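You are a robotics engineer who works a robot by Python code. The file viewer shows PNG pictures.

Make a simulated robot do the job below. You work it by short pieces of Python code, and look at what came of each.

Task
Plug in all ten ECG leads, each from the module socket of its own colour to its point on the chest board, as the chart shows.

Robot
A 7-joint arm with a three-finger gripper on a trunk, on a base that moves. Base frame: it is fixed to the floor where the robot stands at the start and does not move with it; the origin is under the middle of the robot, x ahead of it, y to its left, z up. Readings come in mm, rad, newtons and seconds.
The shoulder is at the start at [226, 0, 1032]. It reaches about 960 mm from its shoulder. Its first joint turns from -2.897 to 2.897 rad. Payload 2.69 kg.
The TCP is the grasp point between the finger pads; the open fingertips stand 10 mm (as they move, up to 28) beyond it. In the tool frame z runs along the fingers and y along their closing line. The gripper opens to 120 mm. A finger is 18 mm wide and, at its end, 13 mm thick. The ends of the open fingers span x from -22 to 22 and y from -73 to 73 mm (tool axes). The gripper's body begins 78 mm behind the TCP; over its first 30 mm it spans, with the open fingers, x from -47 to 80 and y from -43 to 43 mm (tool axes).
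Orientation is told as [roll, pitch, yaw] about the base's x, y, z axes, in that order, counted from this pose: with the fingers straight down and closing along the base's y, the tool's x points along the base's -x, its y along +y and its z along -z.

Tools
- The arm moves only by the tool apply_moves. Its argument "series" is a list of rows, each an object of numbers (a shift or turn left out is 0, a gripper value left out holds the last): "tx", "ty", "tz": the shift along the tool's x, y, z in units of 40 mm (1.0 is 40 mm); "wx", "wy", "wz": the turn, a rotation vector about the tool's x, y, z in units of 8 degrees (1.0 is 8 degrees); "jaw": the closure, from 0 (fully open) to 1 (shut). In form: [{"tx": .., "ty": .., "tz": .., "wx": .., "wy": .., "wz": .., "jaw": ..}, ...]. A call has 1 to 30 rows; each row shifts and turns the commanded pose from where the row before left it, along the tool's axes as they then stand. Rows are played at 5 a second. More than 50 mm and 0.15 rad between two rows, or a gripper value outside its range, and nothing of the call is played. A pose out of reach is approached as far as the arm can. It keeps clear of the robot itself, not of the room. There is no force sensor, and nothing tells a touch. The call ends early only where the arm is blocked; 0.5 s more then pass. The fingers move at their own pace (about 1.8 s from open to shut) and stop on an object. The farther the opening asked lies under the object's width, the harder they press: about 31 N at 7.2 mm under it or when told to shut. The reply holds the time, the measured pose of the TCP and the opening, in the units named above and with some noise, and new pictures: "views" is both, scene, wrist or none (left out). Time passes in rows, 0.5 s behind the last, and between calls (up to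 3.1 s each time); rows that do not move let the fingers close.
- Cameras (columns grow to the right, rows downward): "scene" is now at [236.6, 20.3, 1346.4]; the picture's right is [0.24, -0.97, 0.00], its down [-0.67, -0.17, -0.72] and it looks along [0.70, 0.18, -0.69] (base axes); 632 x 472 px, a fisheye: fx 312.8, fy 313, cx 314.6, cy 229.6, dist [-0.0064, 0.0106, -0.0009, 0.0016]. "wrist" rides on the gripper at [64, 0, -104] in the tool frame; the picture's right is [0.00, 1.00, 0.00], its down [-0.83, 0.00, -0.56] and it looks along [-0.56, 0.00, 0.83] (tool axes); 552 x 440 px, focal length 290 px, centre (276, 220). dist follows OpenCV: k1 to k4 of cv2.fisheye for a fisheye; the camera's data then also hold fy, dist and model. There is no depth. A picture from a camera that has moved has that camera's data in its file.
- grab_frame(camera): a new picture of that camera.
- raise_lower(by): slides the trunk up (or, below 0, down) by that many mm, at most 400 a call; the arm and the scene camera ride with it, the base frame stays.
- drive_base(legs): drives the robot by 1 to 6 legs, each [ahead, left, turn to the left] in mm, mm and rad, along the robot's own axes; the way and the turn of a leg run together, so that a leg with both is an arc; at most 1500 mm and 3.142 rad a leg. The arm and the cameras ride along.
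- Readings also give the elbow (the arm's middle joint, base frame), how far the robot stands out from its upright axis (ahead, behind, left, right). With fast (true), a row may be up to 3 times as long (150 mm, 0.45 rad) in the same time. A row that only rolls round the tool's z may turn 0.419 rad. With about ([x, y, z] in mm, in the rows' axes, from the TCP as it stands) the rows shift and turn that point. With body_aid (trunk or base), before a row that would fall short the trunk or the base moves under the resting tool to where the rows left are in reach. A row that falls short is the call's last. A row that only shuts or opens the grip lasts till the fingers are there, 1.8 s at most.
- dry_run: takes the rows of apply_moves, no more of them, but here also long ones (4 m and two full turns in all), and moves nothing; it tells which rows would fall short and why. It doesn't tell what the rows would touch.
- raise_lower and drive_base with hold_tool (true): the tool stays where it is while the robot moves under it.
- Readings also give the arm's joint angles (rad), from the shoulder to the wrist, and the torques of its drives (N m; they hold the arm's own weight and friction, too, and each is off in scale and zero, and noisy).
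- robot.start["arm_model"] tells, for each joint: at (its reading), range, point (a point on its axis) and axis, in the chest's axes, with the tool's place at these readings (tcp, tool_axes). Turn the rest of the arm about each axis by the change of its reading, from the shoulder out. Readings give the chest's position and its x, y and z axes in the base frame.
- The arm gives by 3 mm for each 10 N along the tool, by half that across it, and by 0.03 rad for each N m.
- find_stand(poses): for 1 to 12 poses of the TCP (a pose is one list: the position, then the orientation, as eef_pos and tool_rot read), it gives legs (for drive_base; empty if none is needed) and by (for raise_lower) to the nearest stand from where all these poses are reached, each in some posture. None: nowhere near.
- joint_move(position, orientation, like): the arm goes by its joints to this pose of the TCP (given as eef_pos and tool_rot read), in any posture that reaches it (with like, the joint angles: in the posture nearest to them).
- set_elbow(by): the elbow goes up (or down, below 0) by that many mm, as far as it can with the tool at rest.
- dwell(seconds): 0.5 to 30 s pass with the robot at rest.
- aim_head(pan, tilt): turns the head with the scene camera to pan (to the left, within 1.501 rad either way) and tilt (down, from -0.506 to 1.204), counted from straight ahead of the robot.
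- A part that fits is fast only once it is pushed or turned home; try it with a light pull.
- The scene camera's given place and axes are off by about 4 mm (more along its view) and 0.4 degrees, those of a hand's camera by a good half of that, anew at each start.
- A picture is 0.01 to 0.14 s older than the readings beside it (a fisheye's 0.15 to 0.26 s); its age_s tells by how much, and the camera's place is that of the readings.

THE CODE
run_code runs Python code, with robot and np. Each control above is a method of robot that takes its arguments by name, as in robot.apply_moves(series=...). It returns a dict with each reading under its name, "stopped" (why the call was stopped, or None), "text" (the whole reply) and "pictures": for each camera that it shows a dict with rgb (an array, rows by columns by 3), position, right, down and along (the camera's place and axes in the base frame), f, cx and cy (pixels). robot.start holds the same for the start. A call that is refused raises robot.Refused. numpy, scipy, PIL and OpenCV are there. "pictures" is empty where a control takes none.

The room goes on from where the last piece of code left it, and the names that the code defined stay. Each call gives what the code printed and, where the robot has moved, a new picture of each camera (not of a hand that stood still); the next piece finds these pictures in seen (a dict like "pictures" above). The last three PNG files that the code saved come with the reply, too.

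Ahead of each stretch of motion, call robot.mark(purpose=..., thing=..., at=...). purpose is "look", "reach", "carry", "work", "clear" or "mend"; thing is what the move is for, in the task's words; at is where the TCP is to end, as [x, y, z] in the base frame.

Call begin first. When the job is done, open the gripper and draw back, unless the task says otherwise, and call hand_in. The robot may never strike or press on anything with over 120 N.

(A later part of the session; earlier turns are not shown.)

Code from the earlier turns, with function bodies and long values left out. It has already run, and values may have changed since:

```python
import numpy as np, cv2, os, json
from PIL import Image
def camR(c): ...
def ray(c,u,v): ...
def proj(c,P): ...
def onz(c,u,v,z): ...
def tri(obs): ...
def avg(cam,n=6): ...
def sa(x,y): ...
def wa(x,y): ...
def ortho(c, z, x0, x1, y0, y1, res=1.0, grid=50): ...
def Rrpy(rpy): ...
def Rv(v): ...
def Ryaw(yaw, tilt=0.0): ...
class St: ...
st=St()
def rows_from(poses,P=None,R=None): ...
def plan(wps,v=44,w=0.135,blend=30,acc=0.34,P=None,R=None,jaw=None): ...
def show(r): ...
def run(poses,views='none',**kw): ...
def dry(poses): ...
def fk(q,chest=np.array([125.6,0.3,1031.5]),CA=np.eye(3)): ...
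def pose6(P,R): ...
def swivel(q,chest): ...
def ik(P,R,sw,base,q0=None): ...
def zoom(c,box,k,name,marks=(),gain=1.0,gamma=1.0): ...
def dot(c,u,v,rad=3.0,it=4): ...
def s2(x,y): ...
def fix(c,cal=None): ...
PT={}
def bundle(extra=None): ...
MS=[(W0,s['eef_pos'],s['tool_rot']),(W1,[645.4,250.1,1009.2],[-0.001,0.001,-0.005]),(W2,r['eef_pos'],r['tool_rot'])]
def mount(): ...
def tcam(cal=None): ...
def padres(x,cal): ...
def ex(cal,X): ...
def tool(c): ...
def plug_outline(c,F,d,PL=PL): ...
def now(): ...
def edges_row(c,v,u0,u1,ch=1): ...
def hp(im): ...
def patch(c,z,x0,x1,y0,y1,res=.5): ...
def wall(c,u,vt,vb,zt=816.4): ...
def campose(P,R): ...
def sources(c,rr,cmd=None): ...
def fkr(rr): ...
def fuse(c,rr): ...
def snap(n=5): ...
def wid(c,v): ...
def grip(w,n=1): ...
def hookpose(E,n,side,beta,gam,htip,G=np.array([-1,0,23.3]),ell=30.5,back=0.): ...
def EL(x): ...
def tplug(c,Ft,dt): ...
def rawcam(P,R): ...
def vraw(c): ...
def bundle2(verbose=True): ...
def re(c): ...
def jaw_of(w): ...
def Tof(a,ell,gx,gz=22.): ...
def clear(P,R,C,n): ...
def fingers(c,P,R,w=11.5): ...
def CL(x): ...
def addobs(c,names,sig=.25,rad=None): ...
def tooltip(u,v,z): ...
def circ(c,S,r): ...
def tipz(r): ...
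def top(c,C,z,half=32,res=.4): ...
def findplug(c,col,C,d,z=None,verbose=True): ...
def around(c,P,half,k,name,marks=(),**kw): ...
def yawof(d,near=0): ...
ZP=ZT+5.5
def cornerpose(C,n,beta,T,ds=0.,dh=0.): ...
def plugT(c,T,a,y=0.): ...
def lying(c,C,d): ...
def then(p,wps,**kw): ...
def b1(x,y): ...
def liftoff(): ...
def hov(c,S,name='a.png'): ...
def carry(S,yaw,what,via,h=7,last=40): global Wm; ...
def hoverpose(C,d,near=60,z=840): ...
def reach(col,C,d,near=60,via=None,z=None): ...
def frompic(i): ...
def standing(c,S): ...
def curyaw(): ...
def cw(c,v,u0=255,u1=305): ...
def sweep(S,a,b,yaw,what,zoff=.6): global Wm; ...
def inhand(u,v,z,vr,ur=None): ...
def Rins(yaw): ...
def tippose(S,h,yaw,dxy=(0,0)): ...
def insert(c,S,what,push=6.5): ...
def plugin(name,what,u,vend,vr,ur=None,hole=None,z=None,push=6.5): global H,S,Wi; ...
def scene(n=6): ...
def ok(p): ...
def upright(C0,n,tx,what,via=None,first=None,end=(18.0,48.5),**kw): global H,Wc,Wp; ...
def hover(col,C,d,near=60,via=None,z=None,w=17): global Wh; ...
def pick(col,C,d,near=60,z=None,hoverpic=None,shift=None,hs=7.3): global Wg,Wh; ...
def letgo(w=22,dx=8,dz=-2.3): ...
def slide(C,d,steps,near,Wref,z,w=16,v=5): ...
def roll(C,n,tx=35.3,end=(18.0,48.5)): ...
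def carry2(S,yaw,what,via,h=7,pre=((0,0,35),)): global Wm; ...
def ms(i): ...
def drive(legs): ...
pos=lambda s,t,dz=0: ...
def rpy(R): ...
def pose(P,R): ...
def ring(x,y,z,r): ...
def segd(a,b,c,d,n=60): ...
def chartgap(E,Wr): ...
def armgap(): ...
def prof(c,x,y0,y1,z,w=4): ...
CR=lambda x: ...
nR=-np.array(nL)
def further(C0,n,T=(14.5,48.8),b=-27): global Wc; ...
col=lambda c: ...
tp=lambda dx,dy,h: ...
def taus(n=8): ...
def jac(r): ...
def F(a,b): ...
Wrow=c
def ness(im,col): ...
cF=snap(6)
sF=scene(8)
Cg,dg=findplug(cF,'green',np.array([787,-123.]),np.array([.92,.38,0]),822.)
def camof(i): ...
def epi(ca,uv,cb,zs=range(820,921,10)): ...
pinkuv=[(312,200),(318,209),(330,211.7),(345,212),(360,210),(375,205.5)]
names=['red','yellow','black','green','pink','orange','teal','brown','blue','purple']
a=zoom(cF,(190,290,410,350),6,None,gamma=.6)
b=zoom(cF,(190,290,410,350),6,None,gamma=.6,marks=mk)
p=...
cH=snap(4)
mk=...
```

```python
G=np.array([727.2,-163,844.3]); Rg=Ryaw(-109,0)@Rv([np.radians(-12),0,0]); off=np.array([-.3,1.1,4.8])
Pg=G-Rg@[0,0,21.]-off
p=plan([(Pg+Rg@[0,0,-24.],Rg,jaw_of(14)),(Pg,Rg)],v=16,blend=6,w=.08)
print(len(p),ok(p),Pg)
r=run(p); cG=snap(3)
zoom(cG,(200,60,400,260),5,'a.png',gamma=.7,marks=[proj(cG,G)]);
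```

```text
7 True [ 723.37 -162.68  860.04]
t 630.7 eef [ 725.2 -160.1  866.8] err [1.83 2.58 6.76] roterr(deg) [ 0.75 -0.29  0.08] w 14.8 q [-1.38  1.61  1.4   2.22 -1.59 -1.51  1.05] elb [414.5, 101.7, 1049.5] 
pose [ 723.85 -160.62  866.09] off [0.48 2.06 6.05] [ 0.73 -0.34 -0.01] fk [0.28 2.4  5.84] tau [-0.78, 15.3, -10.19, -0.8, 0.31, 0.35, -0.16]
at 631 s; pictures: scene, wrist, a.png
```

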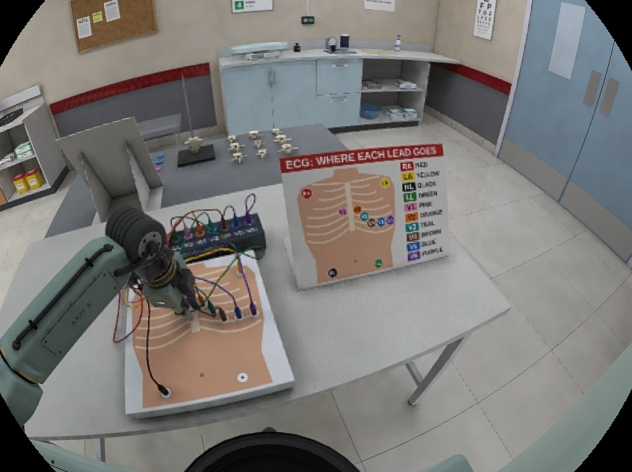

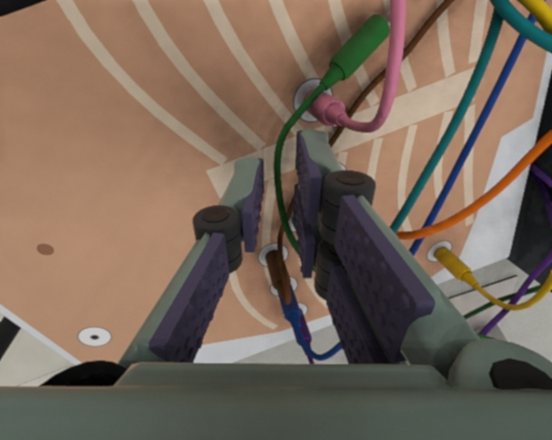

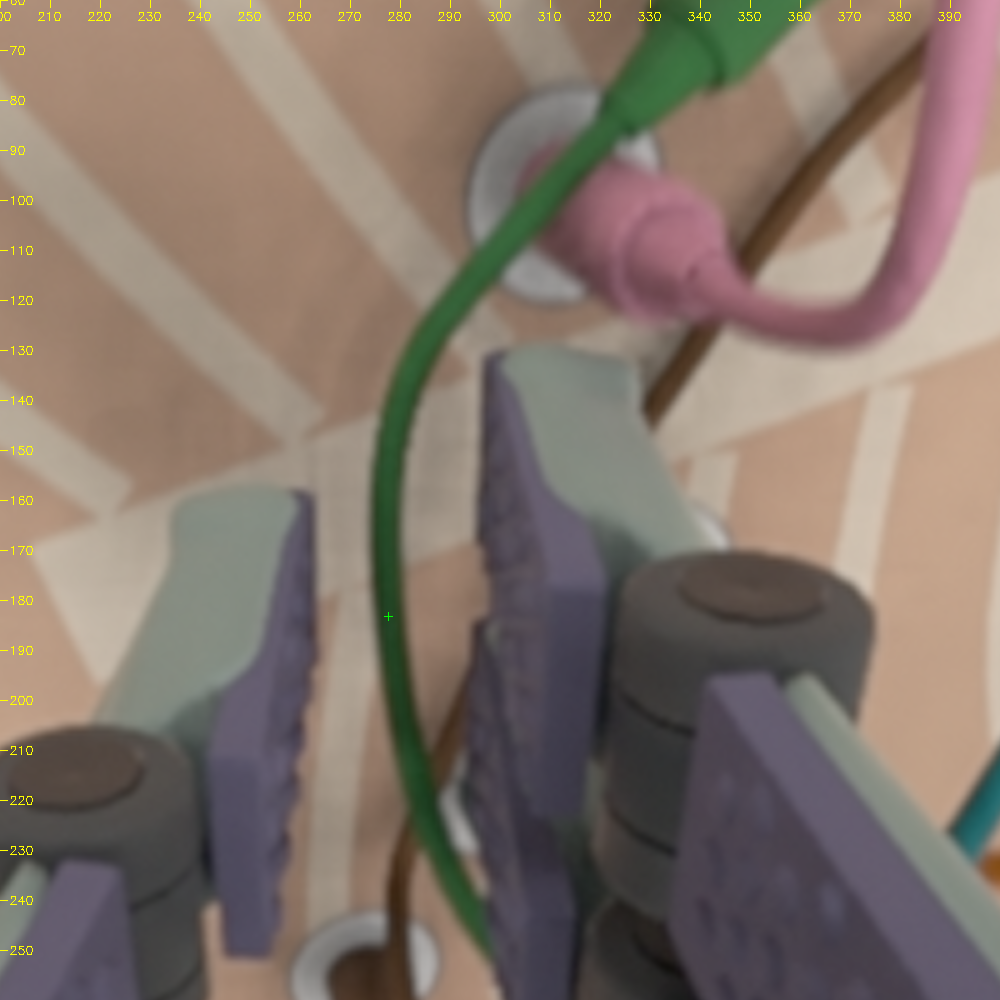

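```python
r=run([(st.P,st.R,1.0)]); cG=snap(3)
zoom(cG,(200,20,400,260),4.5,'a.png',gamma=.7);
```

```text
t 635.2 eef [ 725.3 -159.6  866.1] err [1.93 3.08 6.06] roterr(deg) [ 0.65 -0.56  0.02] w 2.3 q [-1.38  1.61  1.4   2.22 -1.59 -1.5   1.06] elb [412.9, 96.8, 1050.8] 
pose [ 724.27 -160.1   865.73] off [0.9  2.58 5.69] [ 0.71 -0.57 -0.07] fk [0.48 2.64 5.75] tau [-0.29, 15.64, -10.02, -0.94, 0.24, 0.36, -0.14]
at 636 s; pictures: scene, wrist, a.png
```

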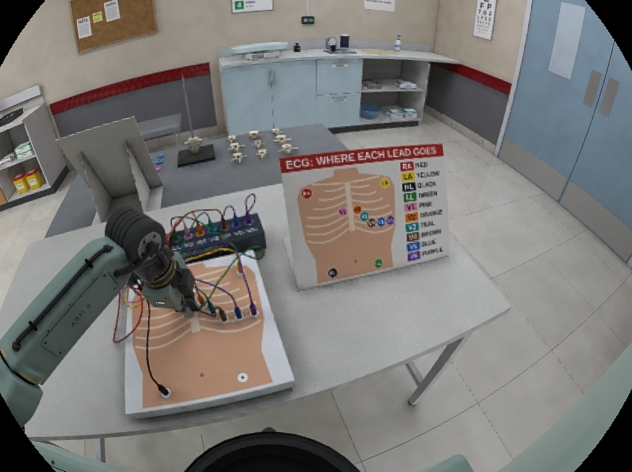

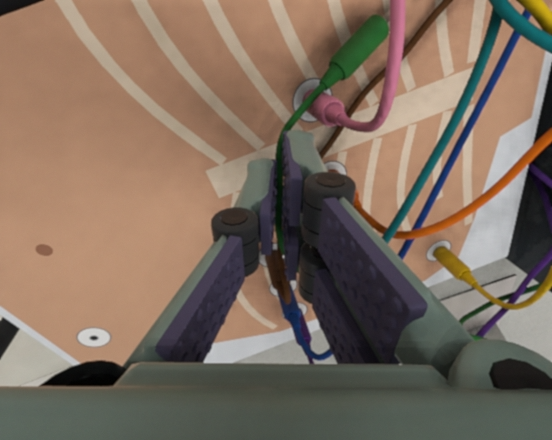

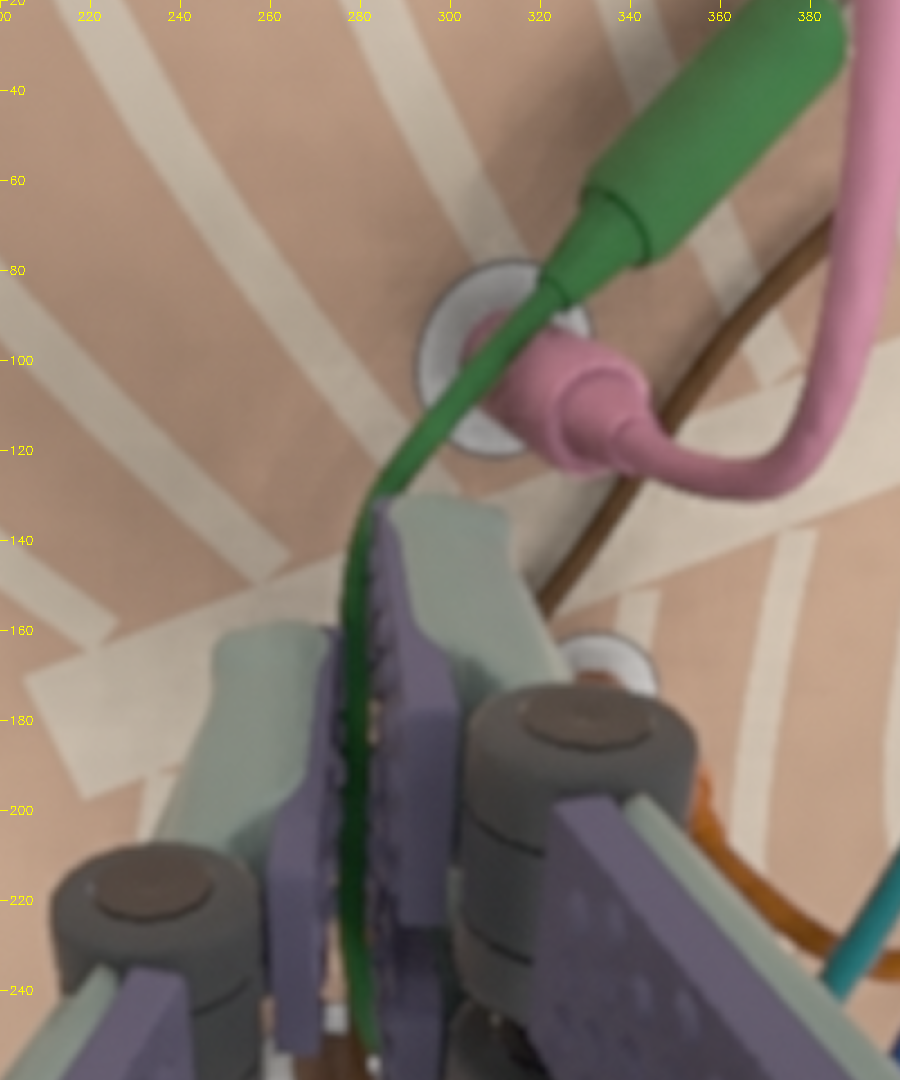

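```python
P0=st.P.copy()
p=plan([(P0+[-55,6,18],Ryaw(-108,0)@Rv([np.radians(-8),0,0])),([655,-185,945],Ryaw(-100,0)),([655,-300,975],Ryaw(-92,0)),([655,-385,935],Ryaw(-88,0))],blend=25,v=36)
print(len(p),ok(p))
robot.mark(purpose='mend',thing='green lead',at=[655.,-430.,815.])
r=run(p); cH=snap(4); sH=scene(4)
zoom(sH,(150,190,370,420),4.5,'a.png');
```

```text
12 True
t 641.8 eef [ 656.7 -382.7  936.7] err [1.7 2.3 1.7] roterr(deg) [ 0.65 -0.61 -0.07] w 2.3 q [-0.78  1.88  1.31  2.18 -1.96 -1.61  0.08] elb [577.8, -32.6, 1144.8] 
pose [ 655.54 -382.98  937.21] off [0.54 2.02 2.21] [ 0.66 -0.57  0.01] fk [0.17 1.99 2.26] tau [0.07, 14.42, -9.27, -3.39, -0.01, -0.07, -0.06]
at 642 s; pictures: scene, wrist, a.png
```

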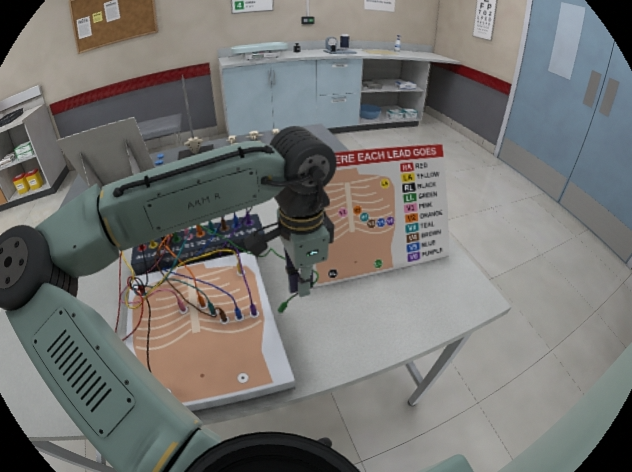

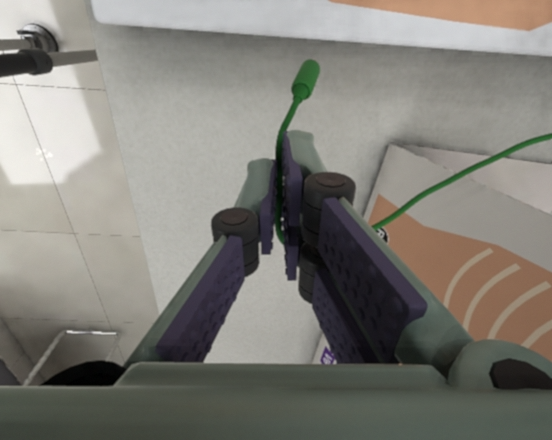

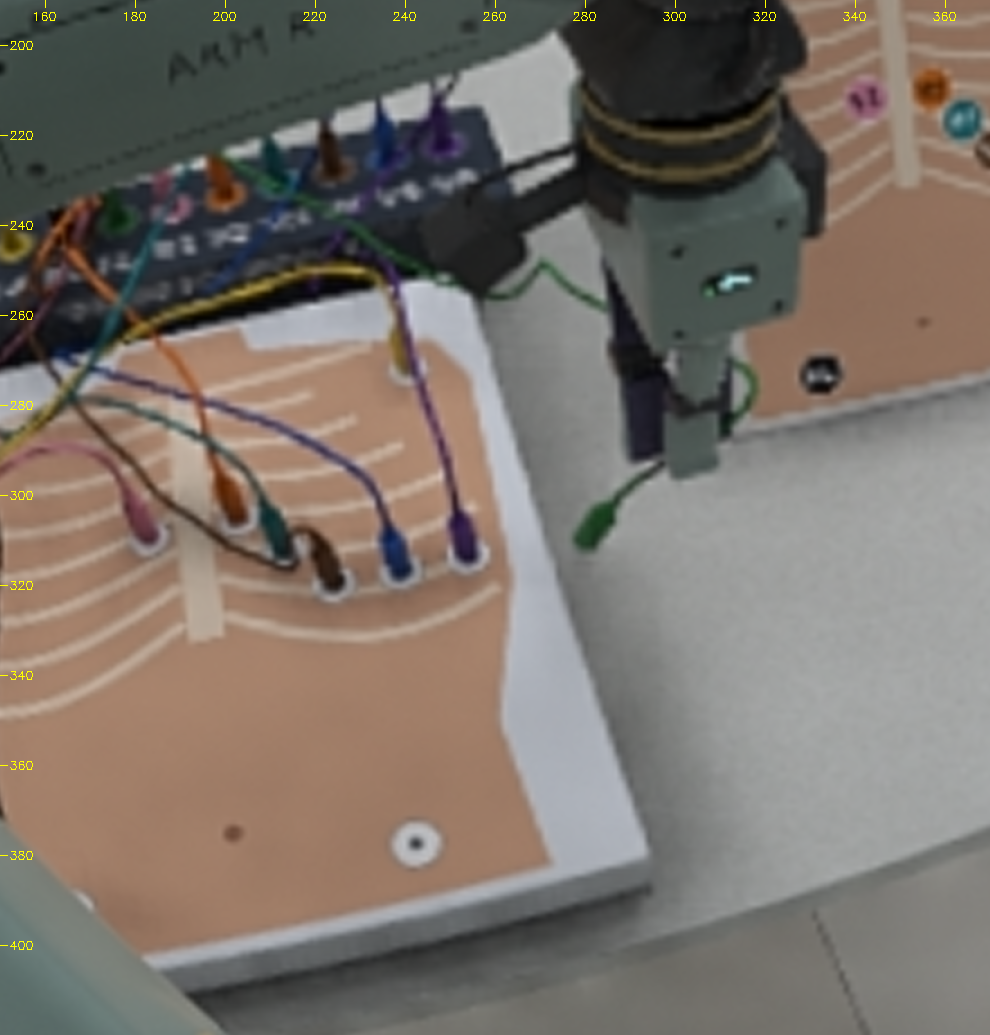

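```python
p=plan([([672,-412,872],Ryaw(-75,0)),([684,-438,812],Ryaw(-66,0))],blend=15,v=26)
print(len(p),ok(p))
r=run(p); cH=snap(4); sH=scene(4)
Image.fromarray(ortho(cH,ZP,610,750,-470,-310,res=.16,grid=10)).save('a.png')
zoom(sH,(150,190,370,420),4.5,'b.png');
```

```text
8 True
t 644.1 eef [ 685.  -434.5  813.8] err [1.  3.5 1.8] roterr(deg) [ 0.6  -0.36  0.05] w 2.3 q [-0.58  1.77  1.64  2.1  -1.7  -1.42 -0.36] elb [626.0, -83.3, 1104.9] 
pose [ 685.48 -435.4   813.13] off [1.48 2.6  1.13] [ 0.64 -0.38 -0.02] fk [1.54 2.04 0.8 ] tau [-0.79, 16.15, -10.39, -1.07, 0.08, 0.13, -0.07]
at 644 s; pictures: scene, wrist, a.png, b.png
```

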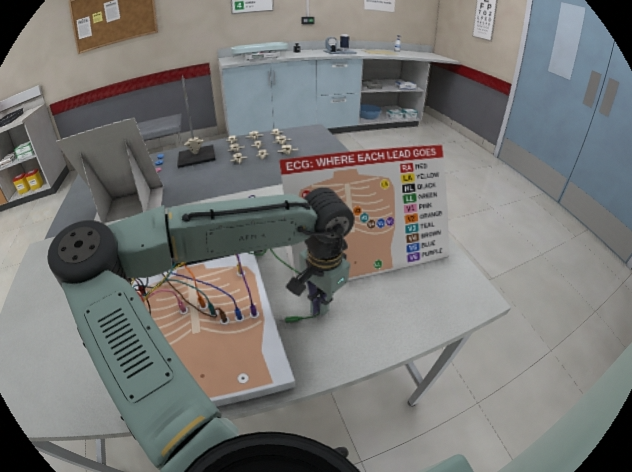

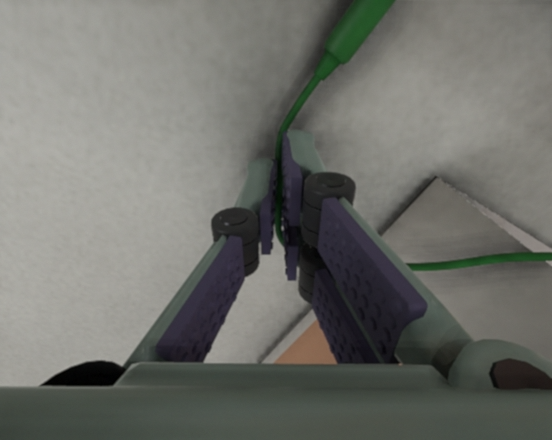

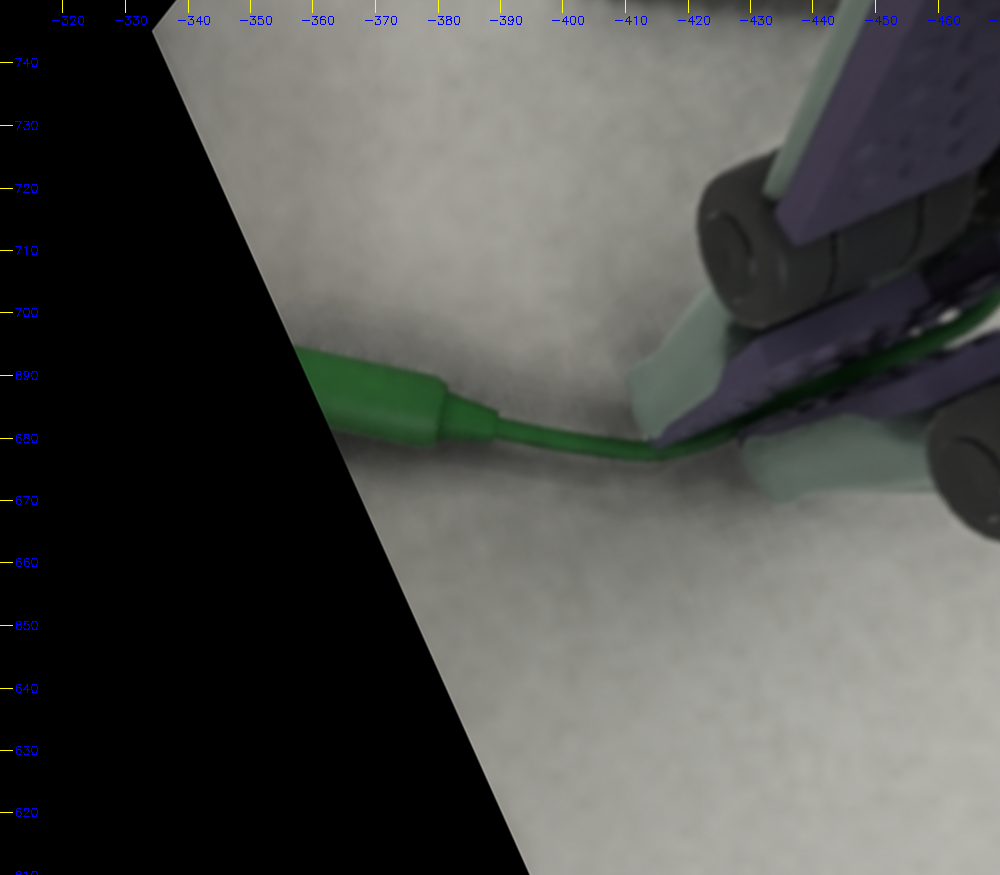

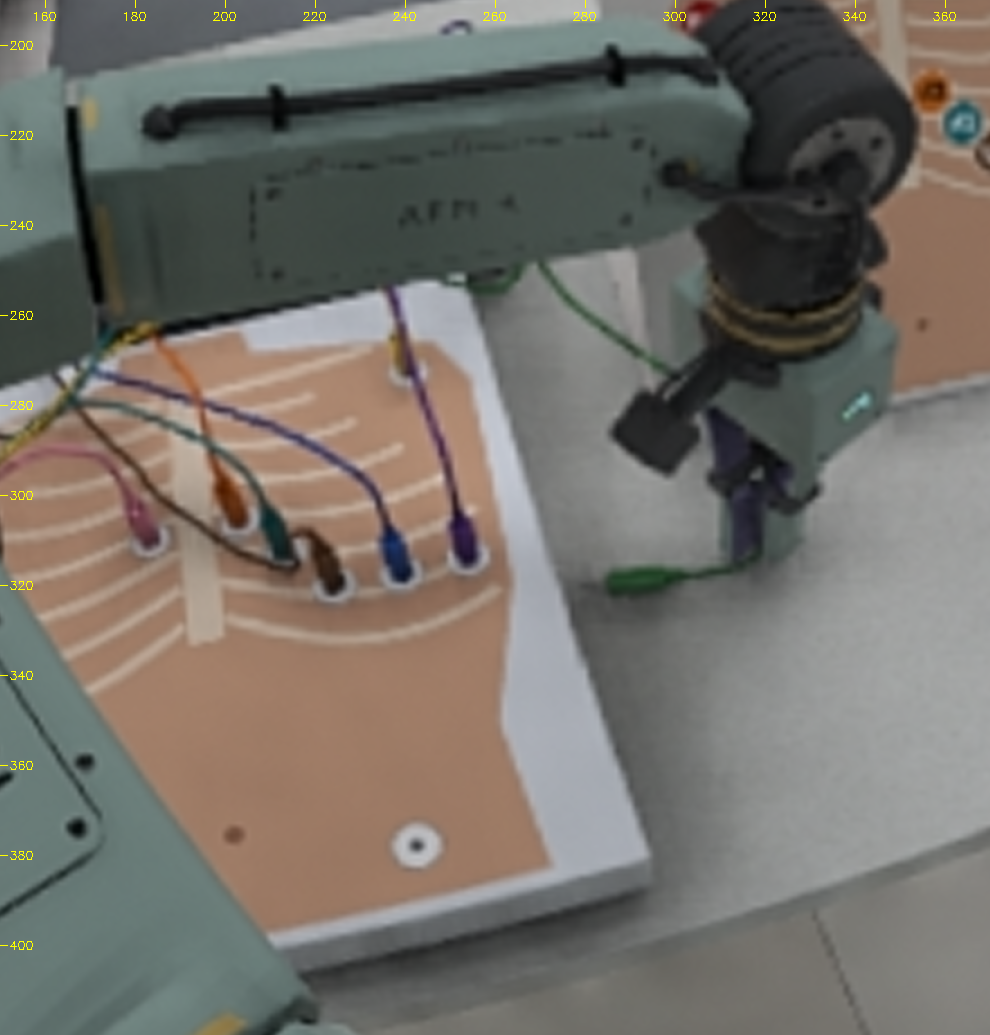

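```python
off=np.array([1.3,2.2,1.3])
p=[(st.P,st.R,jaw_of(24))]
p=then(p,[(np.array([682,-420,812.])-off,Ryaw(-82,0)),(np.array([680.5,-407,812.])-off,Ryaw(-94,0))],v=12,w=.11,blend=4)
print(len(p),ok(p))
r=run(p); cH=snap(4)
Cg,dg=findplug(cH,'green',np.array([686.5,-368]),np.array([.17,.98,0]))
Image.fromarray(ortho(cH,ZP,630,740,-440,-320,res=.125,grid=10)).save('a.png')
print((Cg-cH['P'])@cH['R'],dg@cH['R'])
```

```text
8 True
t 646.6 eef [ 679.6 -404.8  812.5] err [0.4 4.4 1.8] roterr(deg) [ 0.59 -0.62  0.03] w 22.4 q [-0.67  1.76  1.63  2.17 -1.69 -1.42  0.15] elb [612.3, -55.2, 1101.2] 
pose [ 680.44 -405.99  812.4 ] off [1.24 3.21 1.7 ] [ 0.57 -0.61  0.09] fk [1.49 3.3  1.76] tau [0.2, 15.91, -10.04, -1.26, 0.0, 0.02, -0.14]
Traceback (most recent call last):
  File "code238", line 6, in <module>
    Cg,dg=findplug(cH,'green',np.array([686.5,-368]),np.array([.17,.98,0]))
          ~~~~~~~~^^^^^^^^^^^^^^^^^^^^^^^^^^^^^^^^^^^^^^^^^^^^^^^^^^^^^^^^^
  File "code45", line 29, in findplug
    o=least_squares(lambda q:(model(q)[0]-Nn)[W],p1,x_scale=[1,1,.05],loss='soft_l1',f_scale=.3); p1=o.x
ValueError: Residuals are not finite in the initial point.
at 647 s; pictures: scene, wrist
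```

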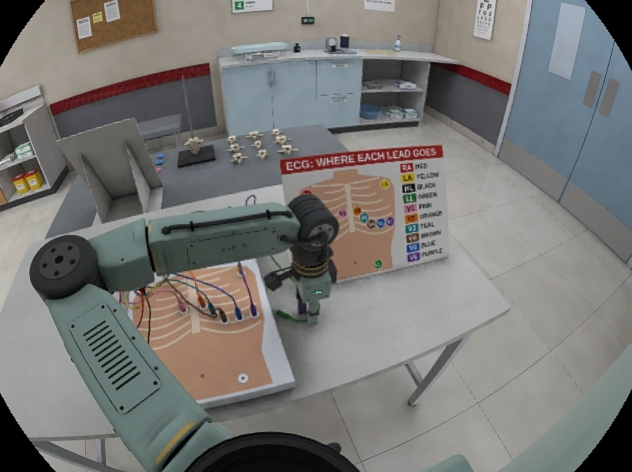

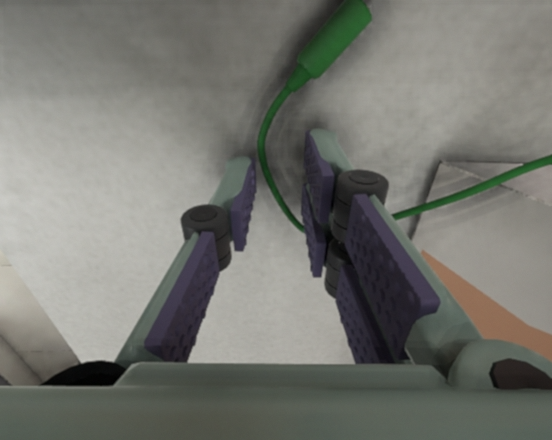

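```python
cH=snap(3); sH=scene(4); cH2=snap(3)
Image.fromarray(np.concatenate([ortho(c_,ZP,650,780,-440,-315,res=.2,grid=10) for c_ in (cH,cH2)],1)).save('a.png')
zoom(sH,(220,240,340,350),8,'b.png');
```

```text
pose [ 680.43 -406.    812.42] off [1.23 3.2  1.72] [ 0.58 -0.61  0.1 ] fk [1.49 3.3  1.76] tau [0.2, 15.91, -10.04, -1.26, 0.0, 0.02, -0.14]
pose [ 680.43 -406.    812.42] off [1.23 3.2  1.72] [ 0.58 -0.61  0.1 ] fk [1.49 3.3  1.76] tau [0.2, 15.91, -10.04, -1.26, 0.0, 0.02, -0.14]
at 647 s; pictures: a.png, b.png
```

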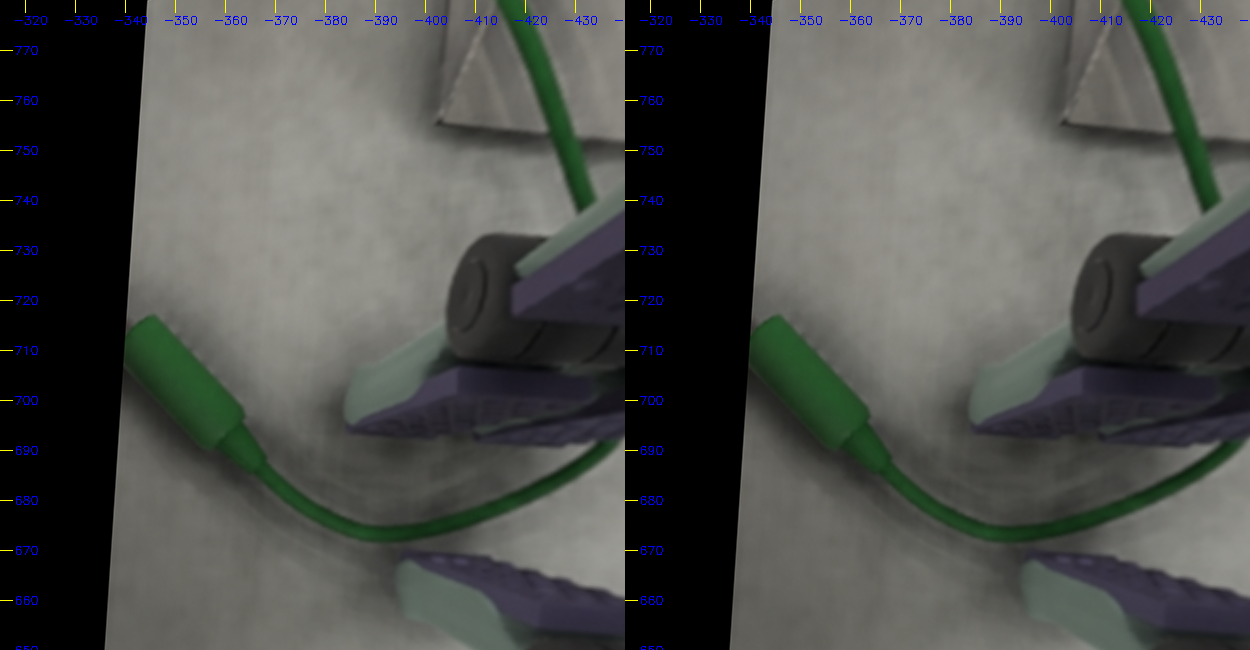

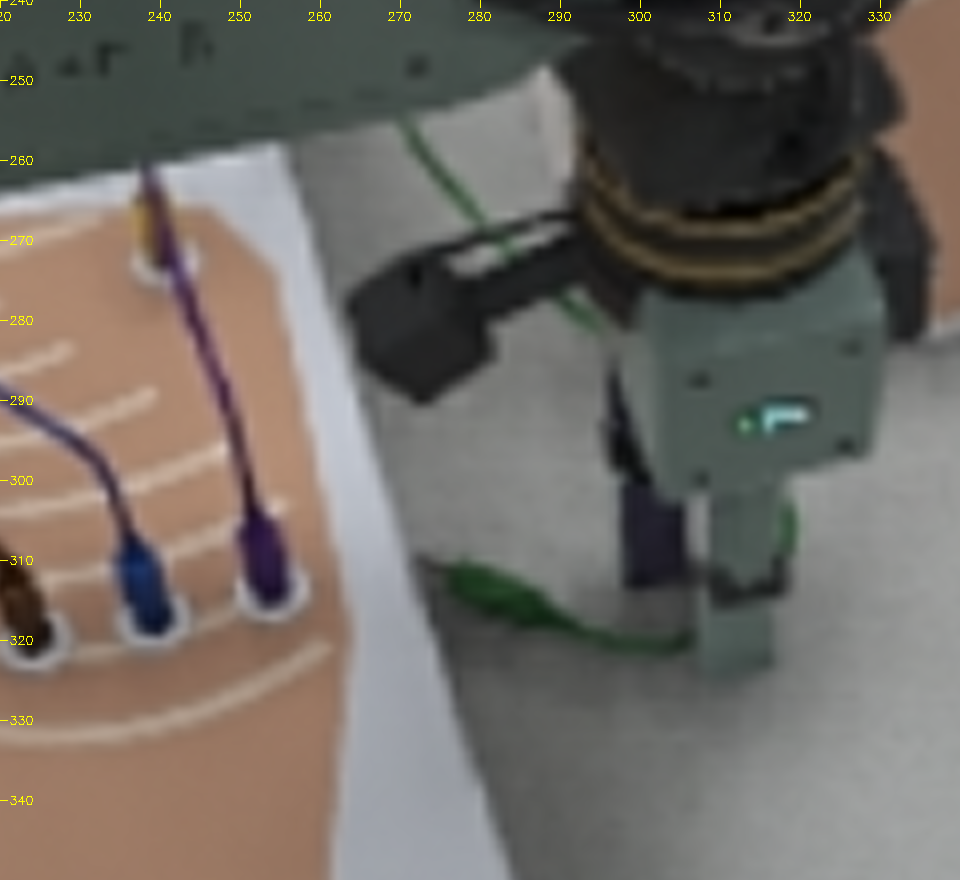

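```python
off=np.array([1.2,2.8,1.6])
p=plan([(np.array([678,-390,812.])-off,Ryaw(-108,0)),(np.array([685,-372,812.])-off,Ryaw(-126,0))],v=10,w=.11,blend=4)
print(len(p),ok(p))
r=run(p); cH=snap(4)
Image.fromarray(ortho(cH,ZP,650,760,-420,-300,res=.125,grid=10)).save('a.png')
```

```text
8 True
t 649.0 eef [ 685.2 -371.8  812.9] err [1.4 3.  2.5] roterr(deg) [ 0.5  -0.58 -0.05] w 22.4 q [-0.77  1.74  1.61  2.19 -1.67 -1.45  0.78] elb [591.3, -25.3, 1090.1] 
pose [ 684.3  -371.89  812.98] off [0.5  2.91 2.58] [ 0.54 -0.63 -0.11] fk [-0.23  3.12  2.89] tau [-1.06, 15.65, -10.15, -0.9, 0.06, -0.03, -0.09]
at 649 s; pictures: scene, wrist, a.png
```

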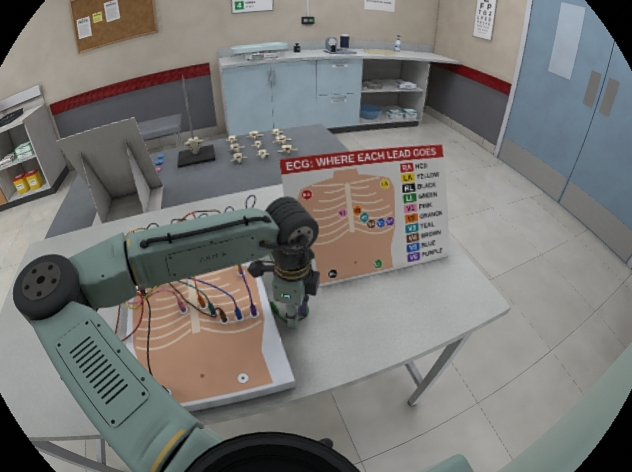

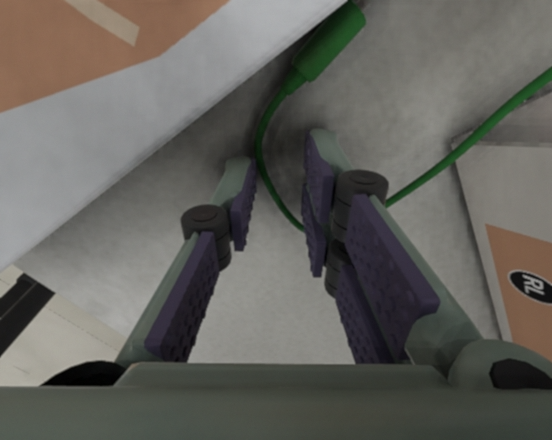

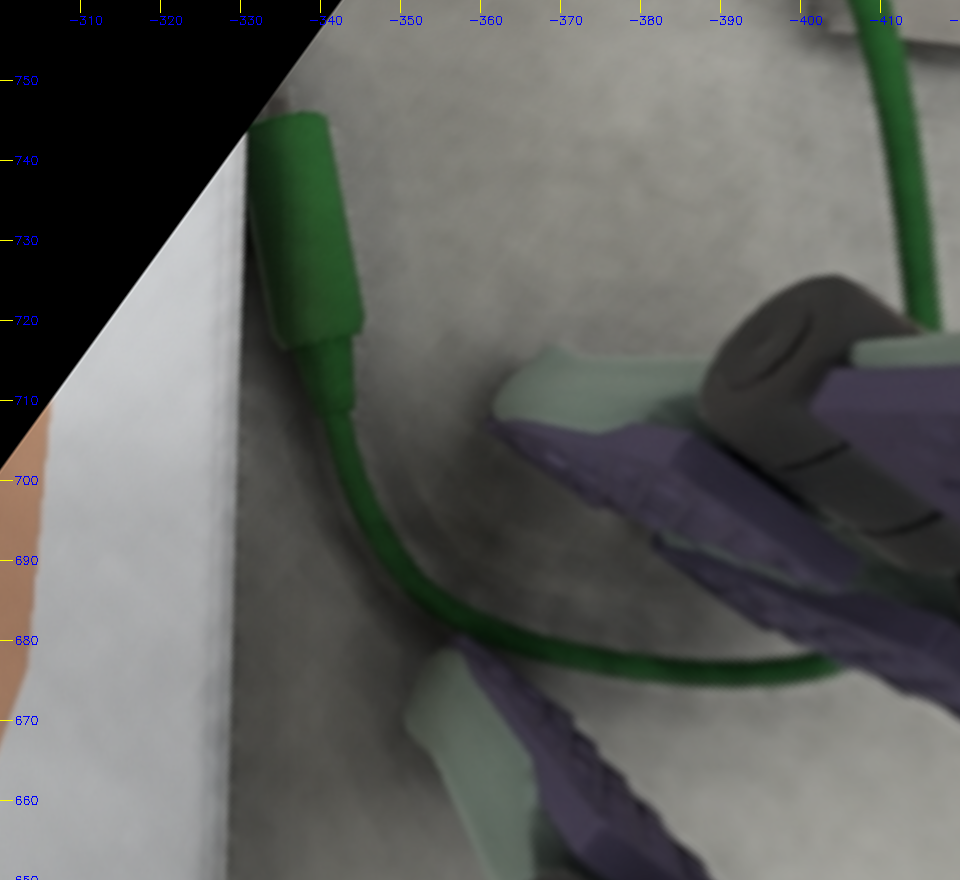

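```python
off=np.array([1.0,2.6,1.8])
p=plan([(np.array([672,-412,812.])-off,Ryaw(-112,0)),(np.array([672,-434,812.])-off,Ryaw(-80,0)),(np.array([678,-426,812.])-off,Ryaw(-24,0))],v=18,w=.135,blend=6)
print(len(p),ok(p))
robot.mark(purpose='mend',thing='green lead',at=[678.,-426.,812.])
r=run(p); cH=snap(4); sH=scene(3)
Image.fromarray(ortho(cH,ZP,570,720,-470,-320,res=.16,grid=10)).save('a.png')
zoom(sH,(220,230,360,390),6,'b.png');
```

```text
16 True
t 652.7 eef [ 677.9 -424.6  811.9] err [0.9 4.  1.7] roterr(deg) [ 0.8  -0.61 -0.29] w 22.4 q [-0.61  1.83  1.67  2.15 -1.72 -1.36 -1.09] elb [618.9, -79.4, 1123.2] 
pose [ 677.94 -423.96  812.02] off [0.94 4.64 1.82] [ 0.76 -0.58 -0.23] fk [1.06 4.92 2.12] tau [-0.15, 15.5, -9.53, -1.87, 0.1, 0.1, -0.15]
at 653 s; pictures: scene, wrist, a.png, b.png
```

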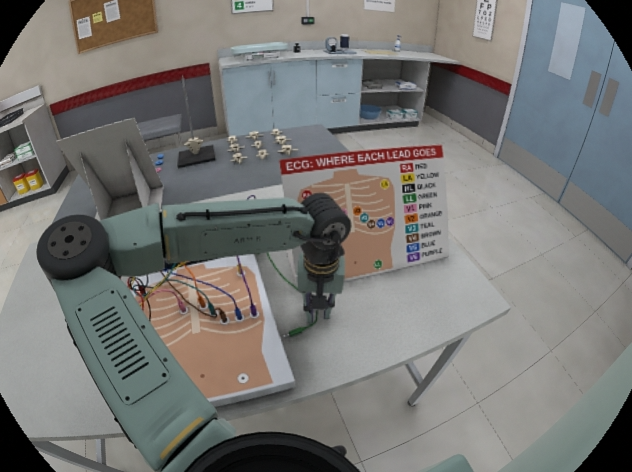

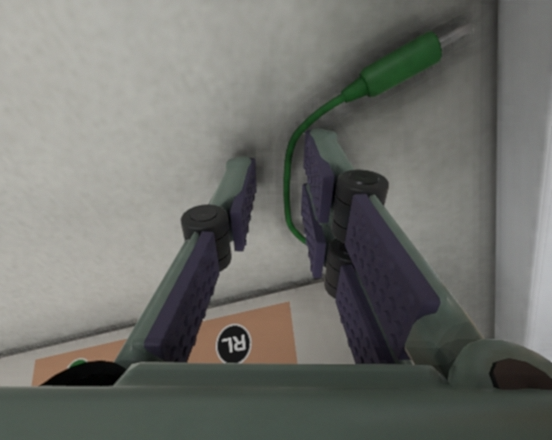

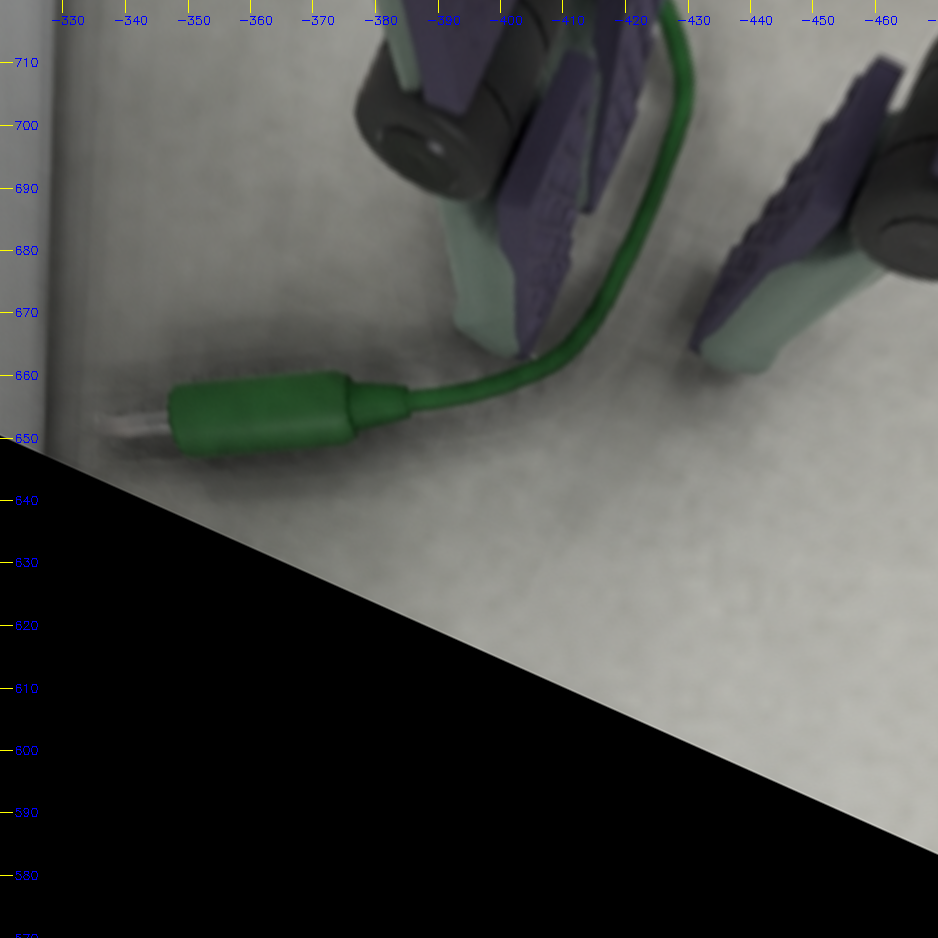

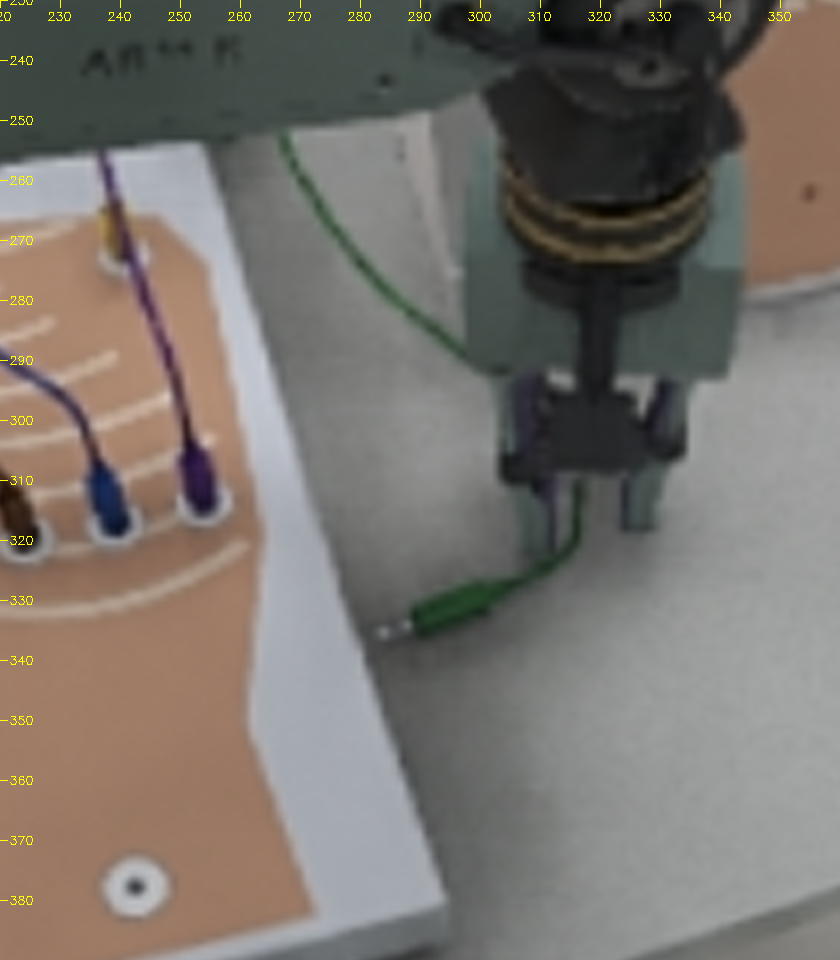

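```python
Cg,dg=findplug(cH,'green',np.array([653.7,-361.5]),np.array([-.07,1.,0]))
Ph,Rh=hoverpose(Cg,dg,-86,ZP+53)
p=plan([(st.P+st.R@[0,3,-22.],st.R),(st.P+[-2,6,44],Ryaw(-27,0)),(Ph+[0,0,12]-[1,3,0],Rh,jaw_of(18)),(Ph-[1,3,1.5],Rh)],v=30,blend=8)
print(len(p),ok(p))
robot.mark(purpose='reach',thing='green lead',at=[float(Ph[0]),float(Ph[1]),809.])
r=run(p); Wh=snap(3); W2=snap(3)
Image.fromarray(np.concatenate([ortho(c_,ZP,600,730,-440,-315,res=.2,grid=10) for c_ in (Wh,W2)],1)).save('a.png')
```

```text
green centre [ 653.83 -361.89] dir 94.8 rms 0.11
12 True
t 655.6 eef [ 655.4 -368.   839.1] err [1.92 4.67 0.7 ] roterr(deg) [ 0.81 -0.74  0.15] w 17.8 q [-0.81  1.77  1.53  2.28 -1.74 -1.49  0.01] elb [583.8, -18.4, 1103.3] 
pose [ 654.77 -369.32  839.04] off [1.3  3.35 0.64] [ 0.83 -0.66  0.1 ] fk [1.11 2.99 0.71] tau [0.62, 15.02, -9.8, -1.89, -0.05, 0.03, -0.14]
pose [ 654.77 -369.32  839.04] off [1.3  3.35 0.64] [ 0.83 -0.66  0.1 ] fk [1.11 2.99 0.71] tau [0.62, 15.02, -9.8, -1.89, -0.05, 0.03, -0.14]
at 656 s; pictures: scene, wrist, a.png
```

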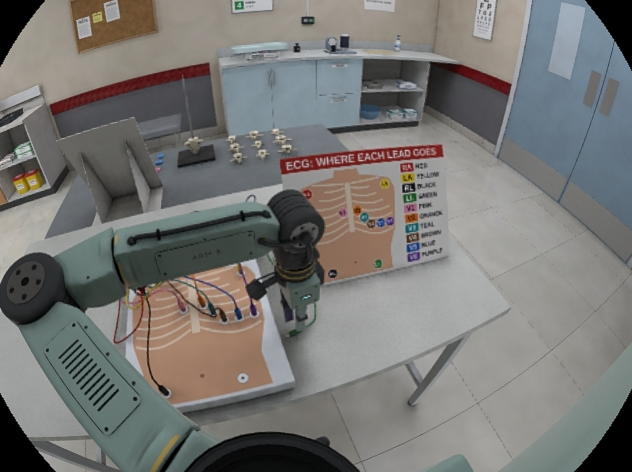

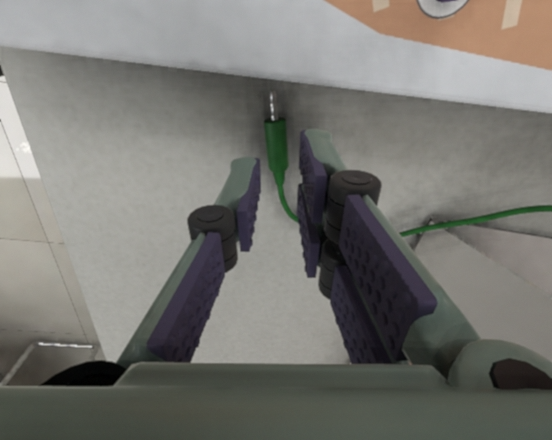

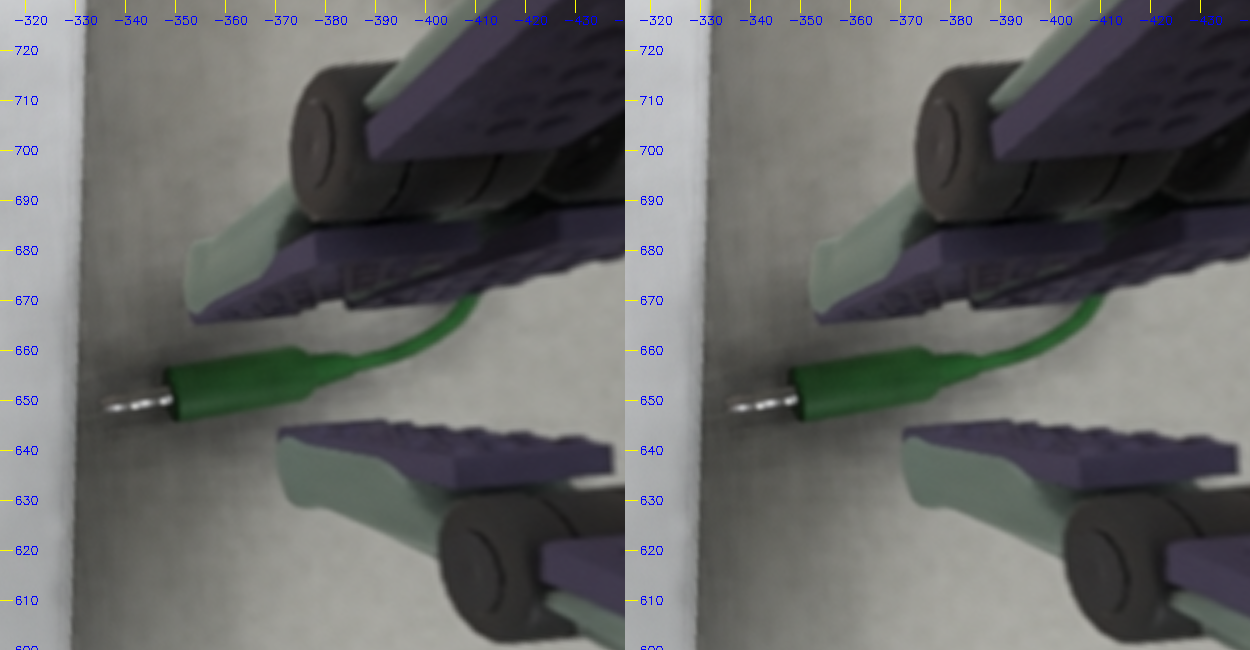

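```python
ct=pick('green',np.array([653.2,-362.,ZP]),np.array([np.cos(np.radians(100)),np.sin(np.radians(100)),0]),near=-86,hoverpic=Wh)
```

```text
green centre [ 653.43 -363.49] dir 99.8 rms 0.1
t 657.3 eef [ 654.6 -369.8  810.4] err [0.49 4.07 2.74] roterr(deg) [ 0.54 -0.43 -0.  ] w 12.0 q [-0.8   1.73  1.6   2.29 -1.67 -1.45 -0.09] elb [588.2, -21.0, 1085.3] 
pose [ 654.47 -370.98  810.25] off [0.37 2.89 2.59] [ 0.49 -0.38 -0.06] fk [0.42 2.64 2.49] tau [-0.17, 14.77, -9.81, -1.09, 0.06, -0.01, -0.12]
plug in tool [ 8.19  0.06 23.41]
at 657 s; pictures: scene, wrist, b.png
```

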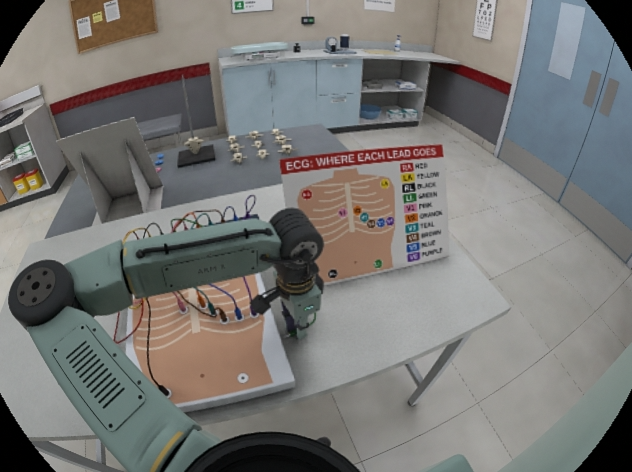

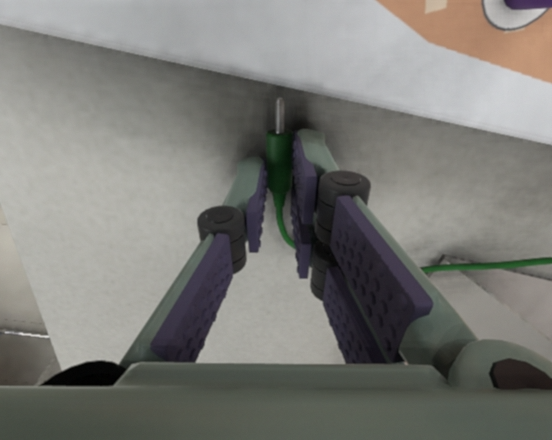

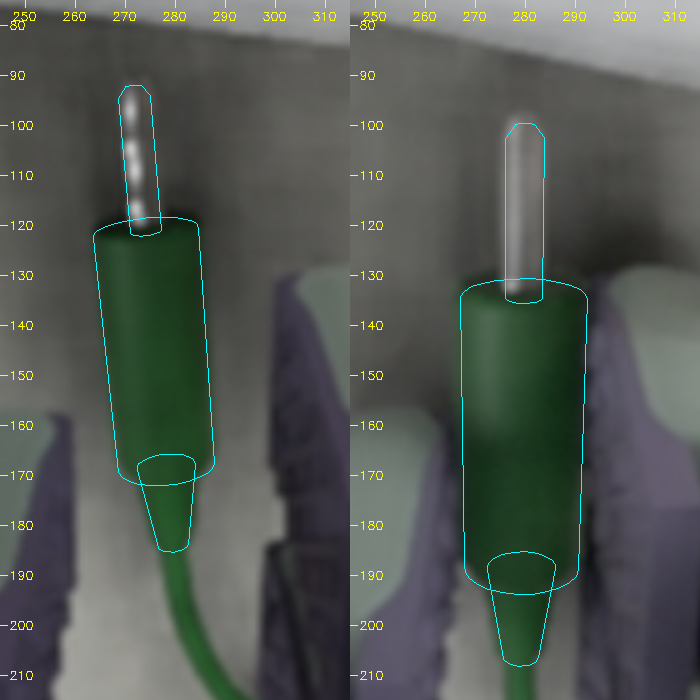

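```python
Tm=upright(CR(655)+[0,.2,0],nR,(34.5,23.2),'green lead',first=[(st.P+[0,2,16],Ryaw(-84,7))])
print(Tm)
```

```text
t 658.9 eef [ 654.1 -350.7  824. ] err [-0.19  3.35  2.45] roterr(deg) [ 0.69 -0.33  0.03] w 12.0 q [-1.14  1.5   1.51  2.34 -1.71 -1.28  0.41] elb [498.0, 63.3, 1010.9] 
pose [ 655.6  -351.19  824.35] off [1.31 2.86 2.8 ] [ 0.73 -0.39 -0.01] fk [1.78 2.77 2.89] tau [0.05, 14.52, -9.62, 0.4, -0.12, 0.61, -0.11]
corr [1.05 2.29 1.76]
t 661.4 eef [ 654.8 -362.8  819.9] err [1.76 1.54 2.35] roterr(deg) [ 0.59 -0.54  0.19] w 12.0 q [-0.52  1.86  1.71  2.17 -1.74 -1.71 -0.02] elb [632.0, -107.2, 1127.6] 
pose [ 654.1  -362.21  819.79] off [1.06 2.13 2.24] [ 0.59 -0.49  0.19] fk [0.57 2.61 2.58] tau [-2.31, 17.13, -7.55, -2.11, 0.29, -1.65, -0.17]
corner in tool [16.77 -0.21 47.48]
[16.77 -0.21 47.48]
at 661 s; pictures: scene, wrist, a.png
```

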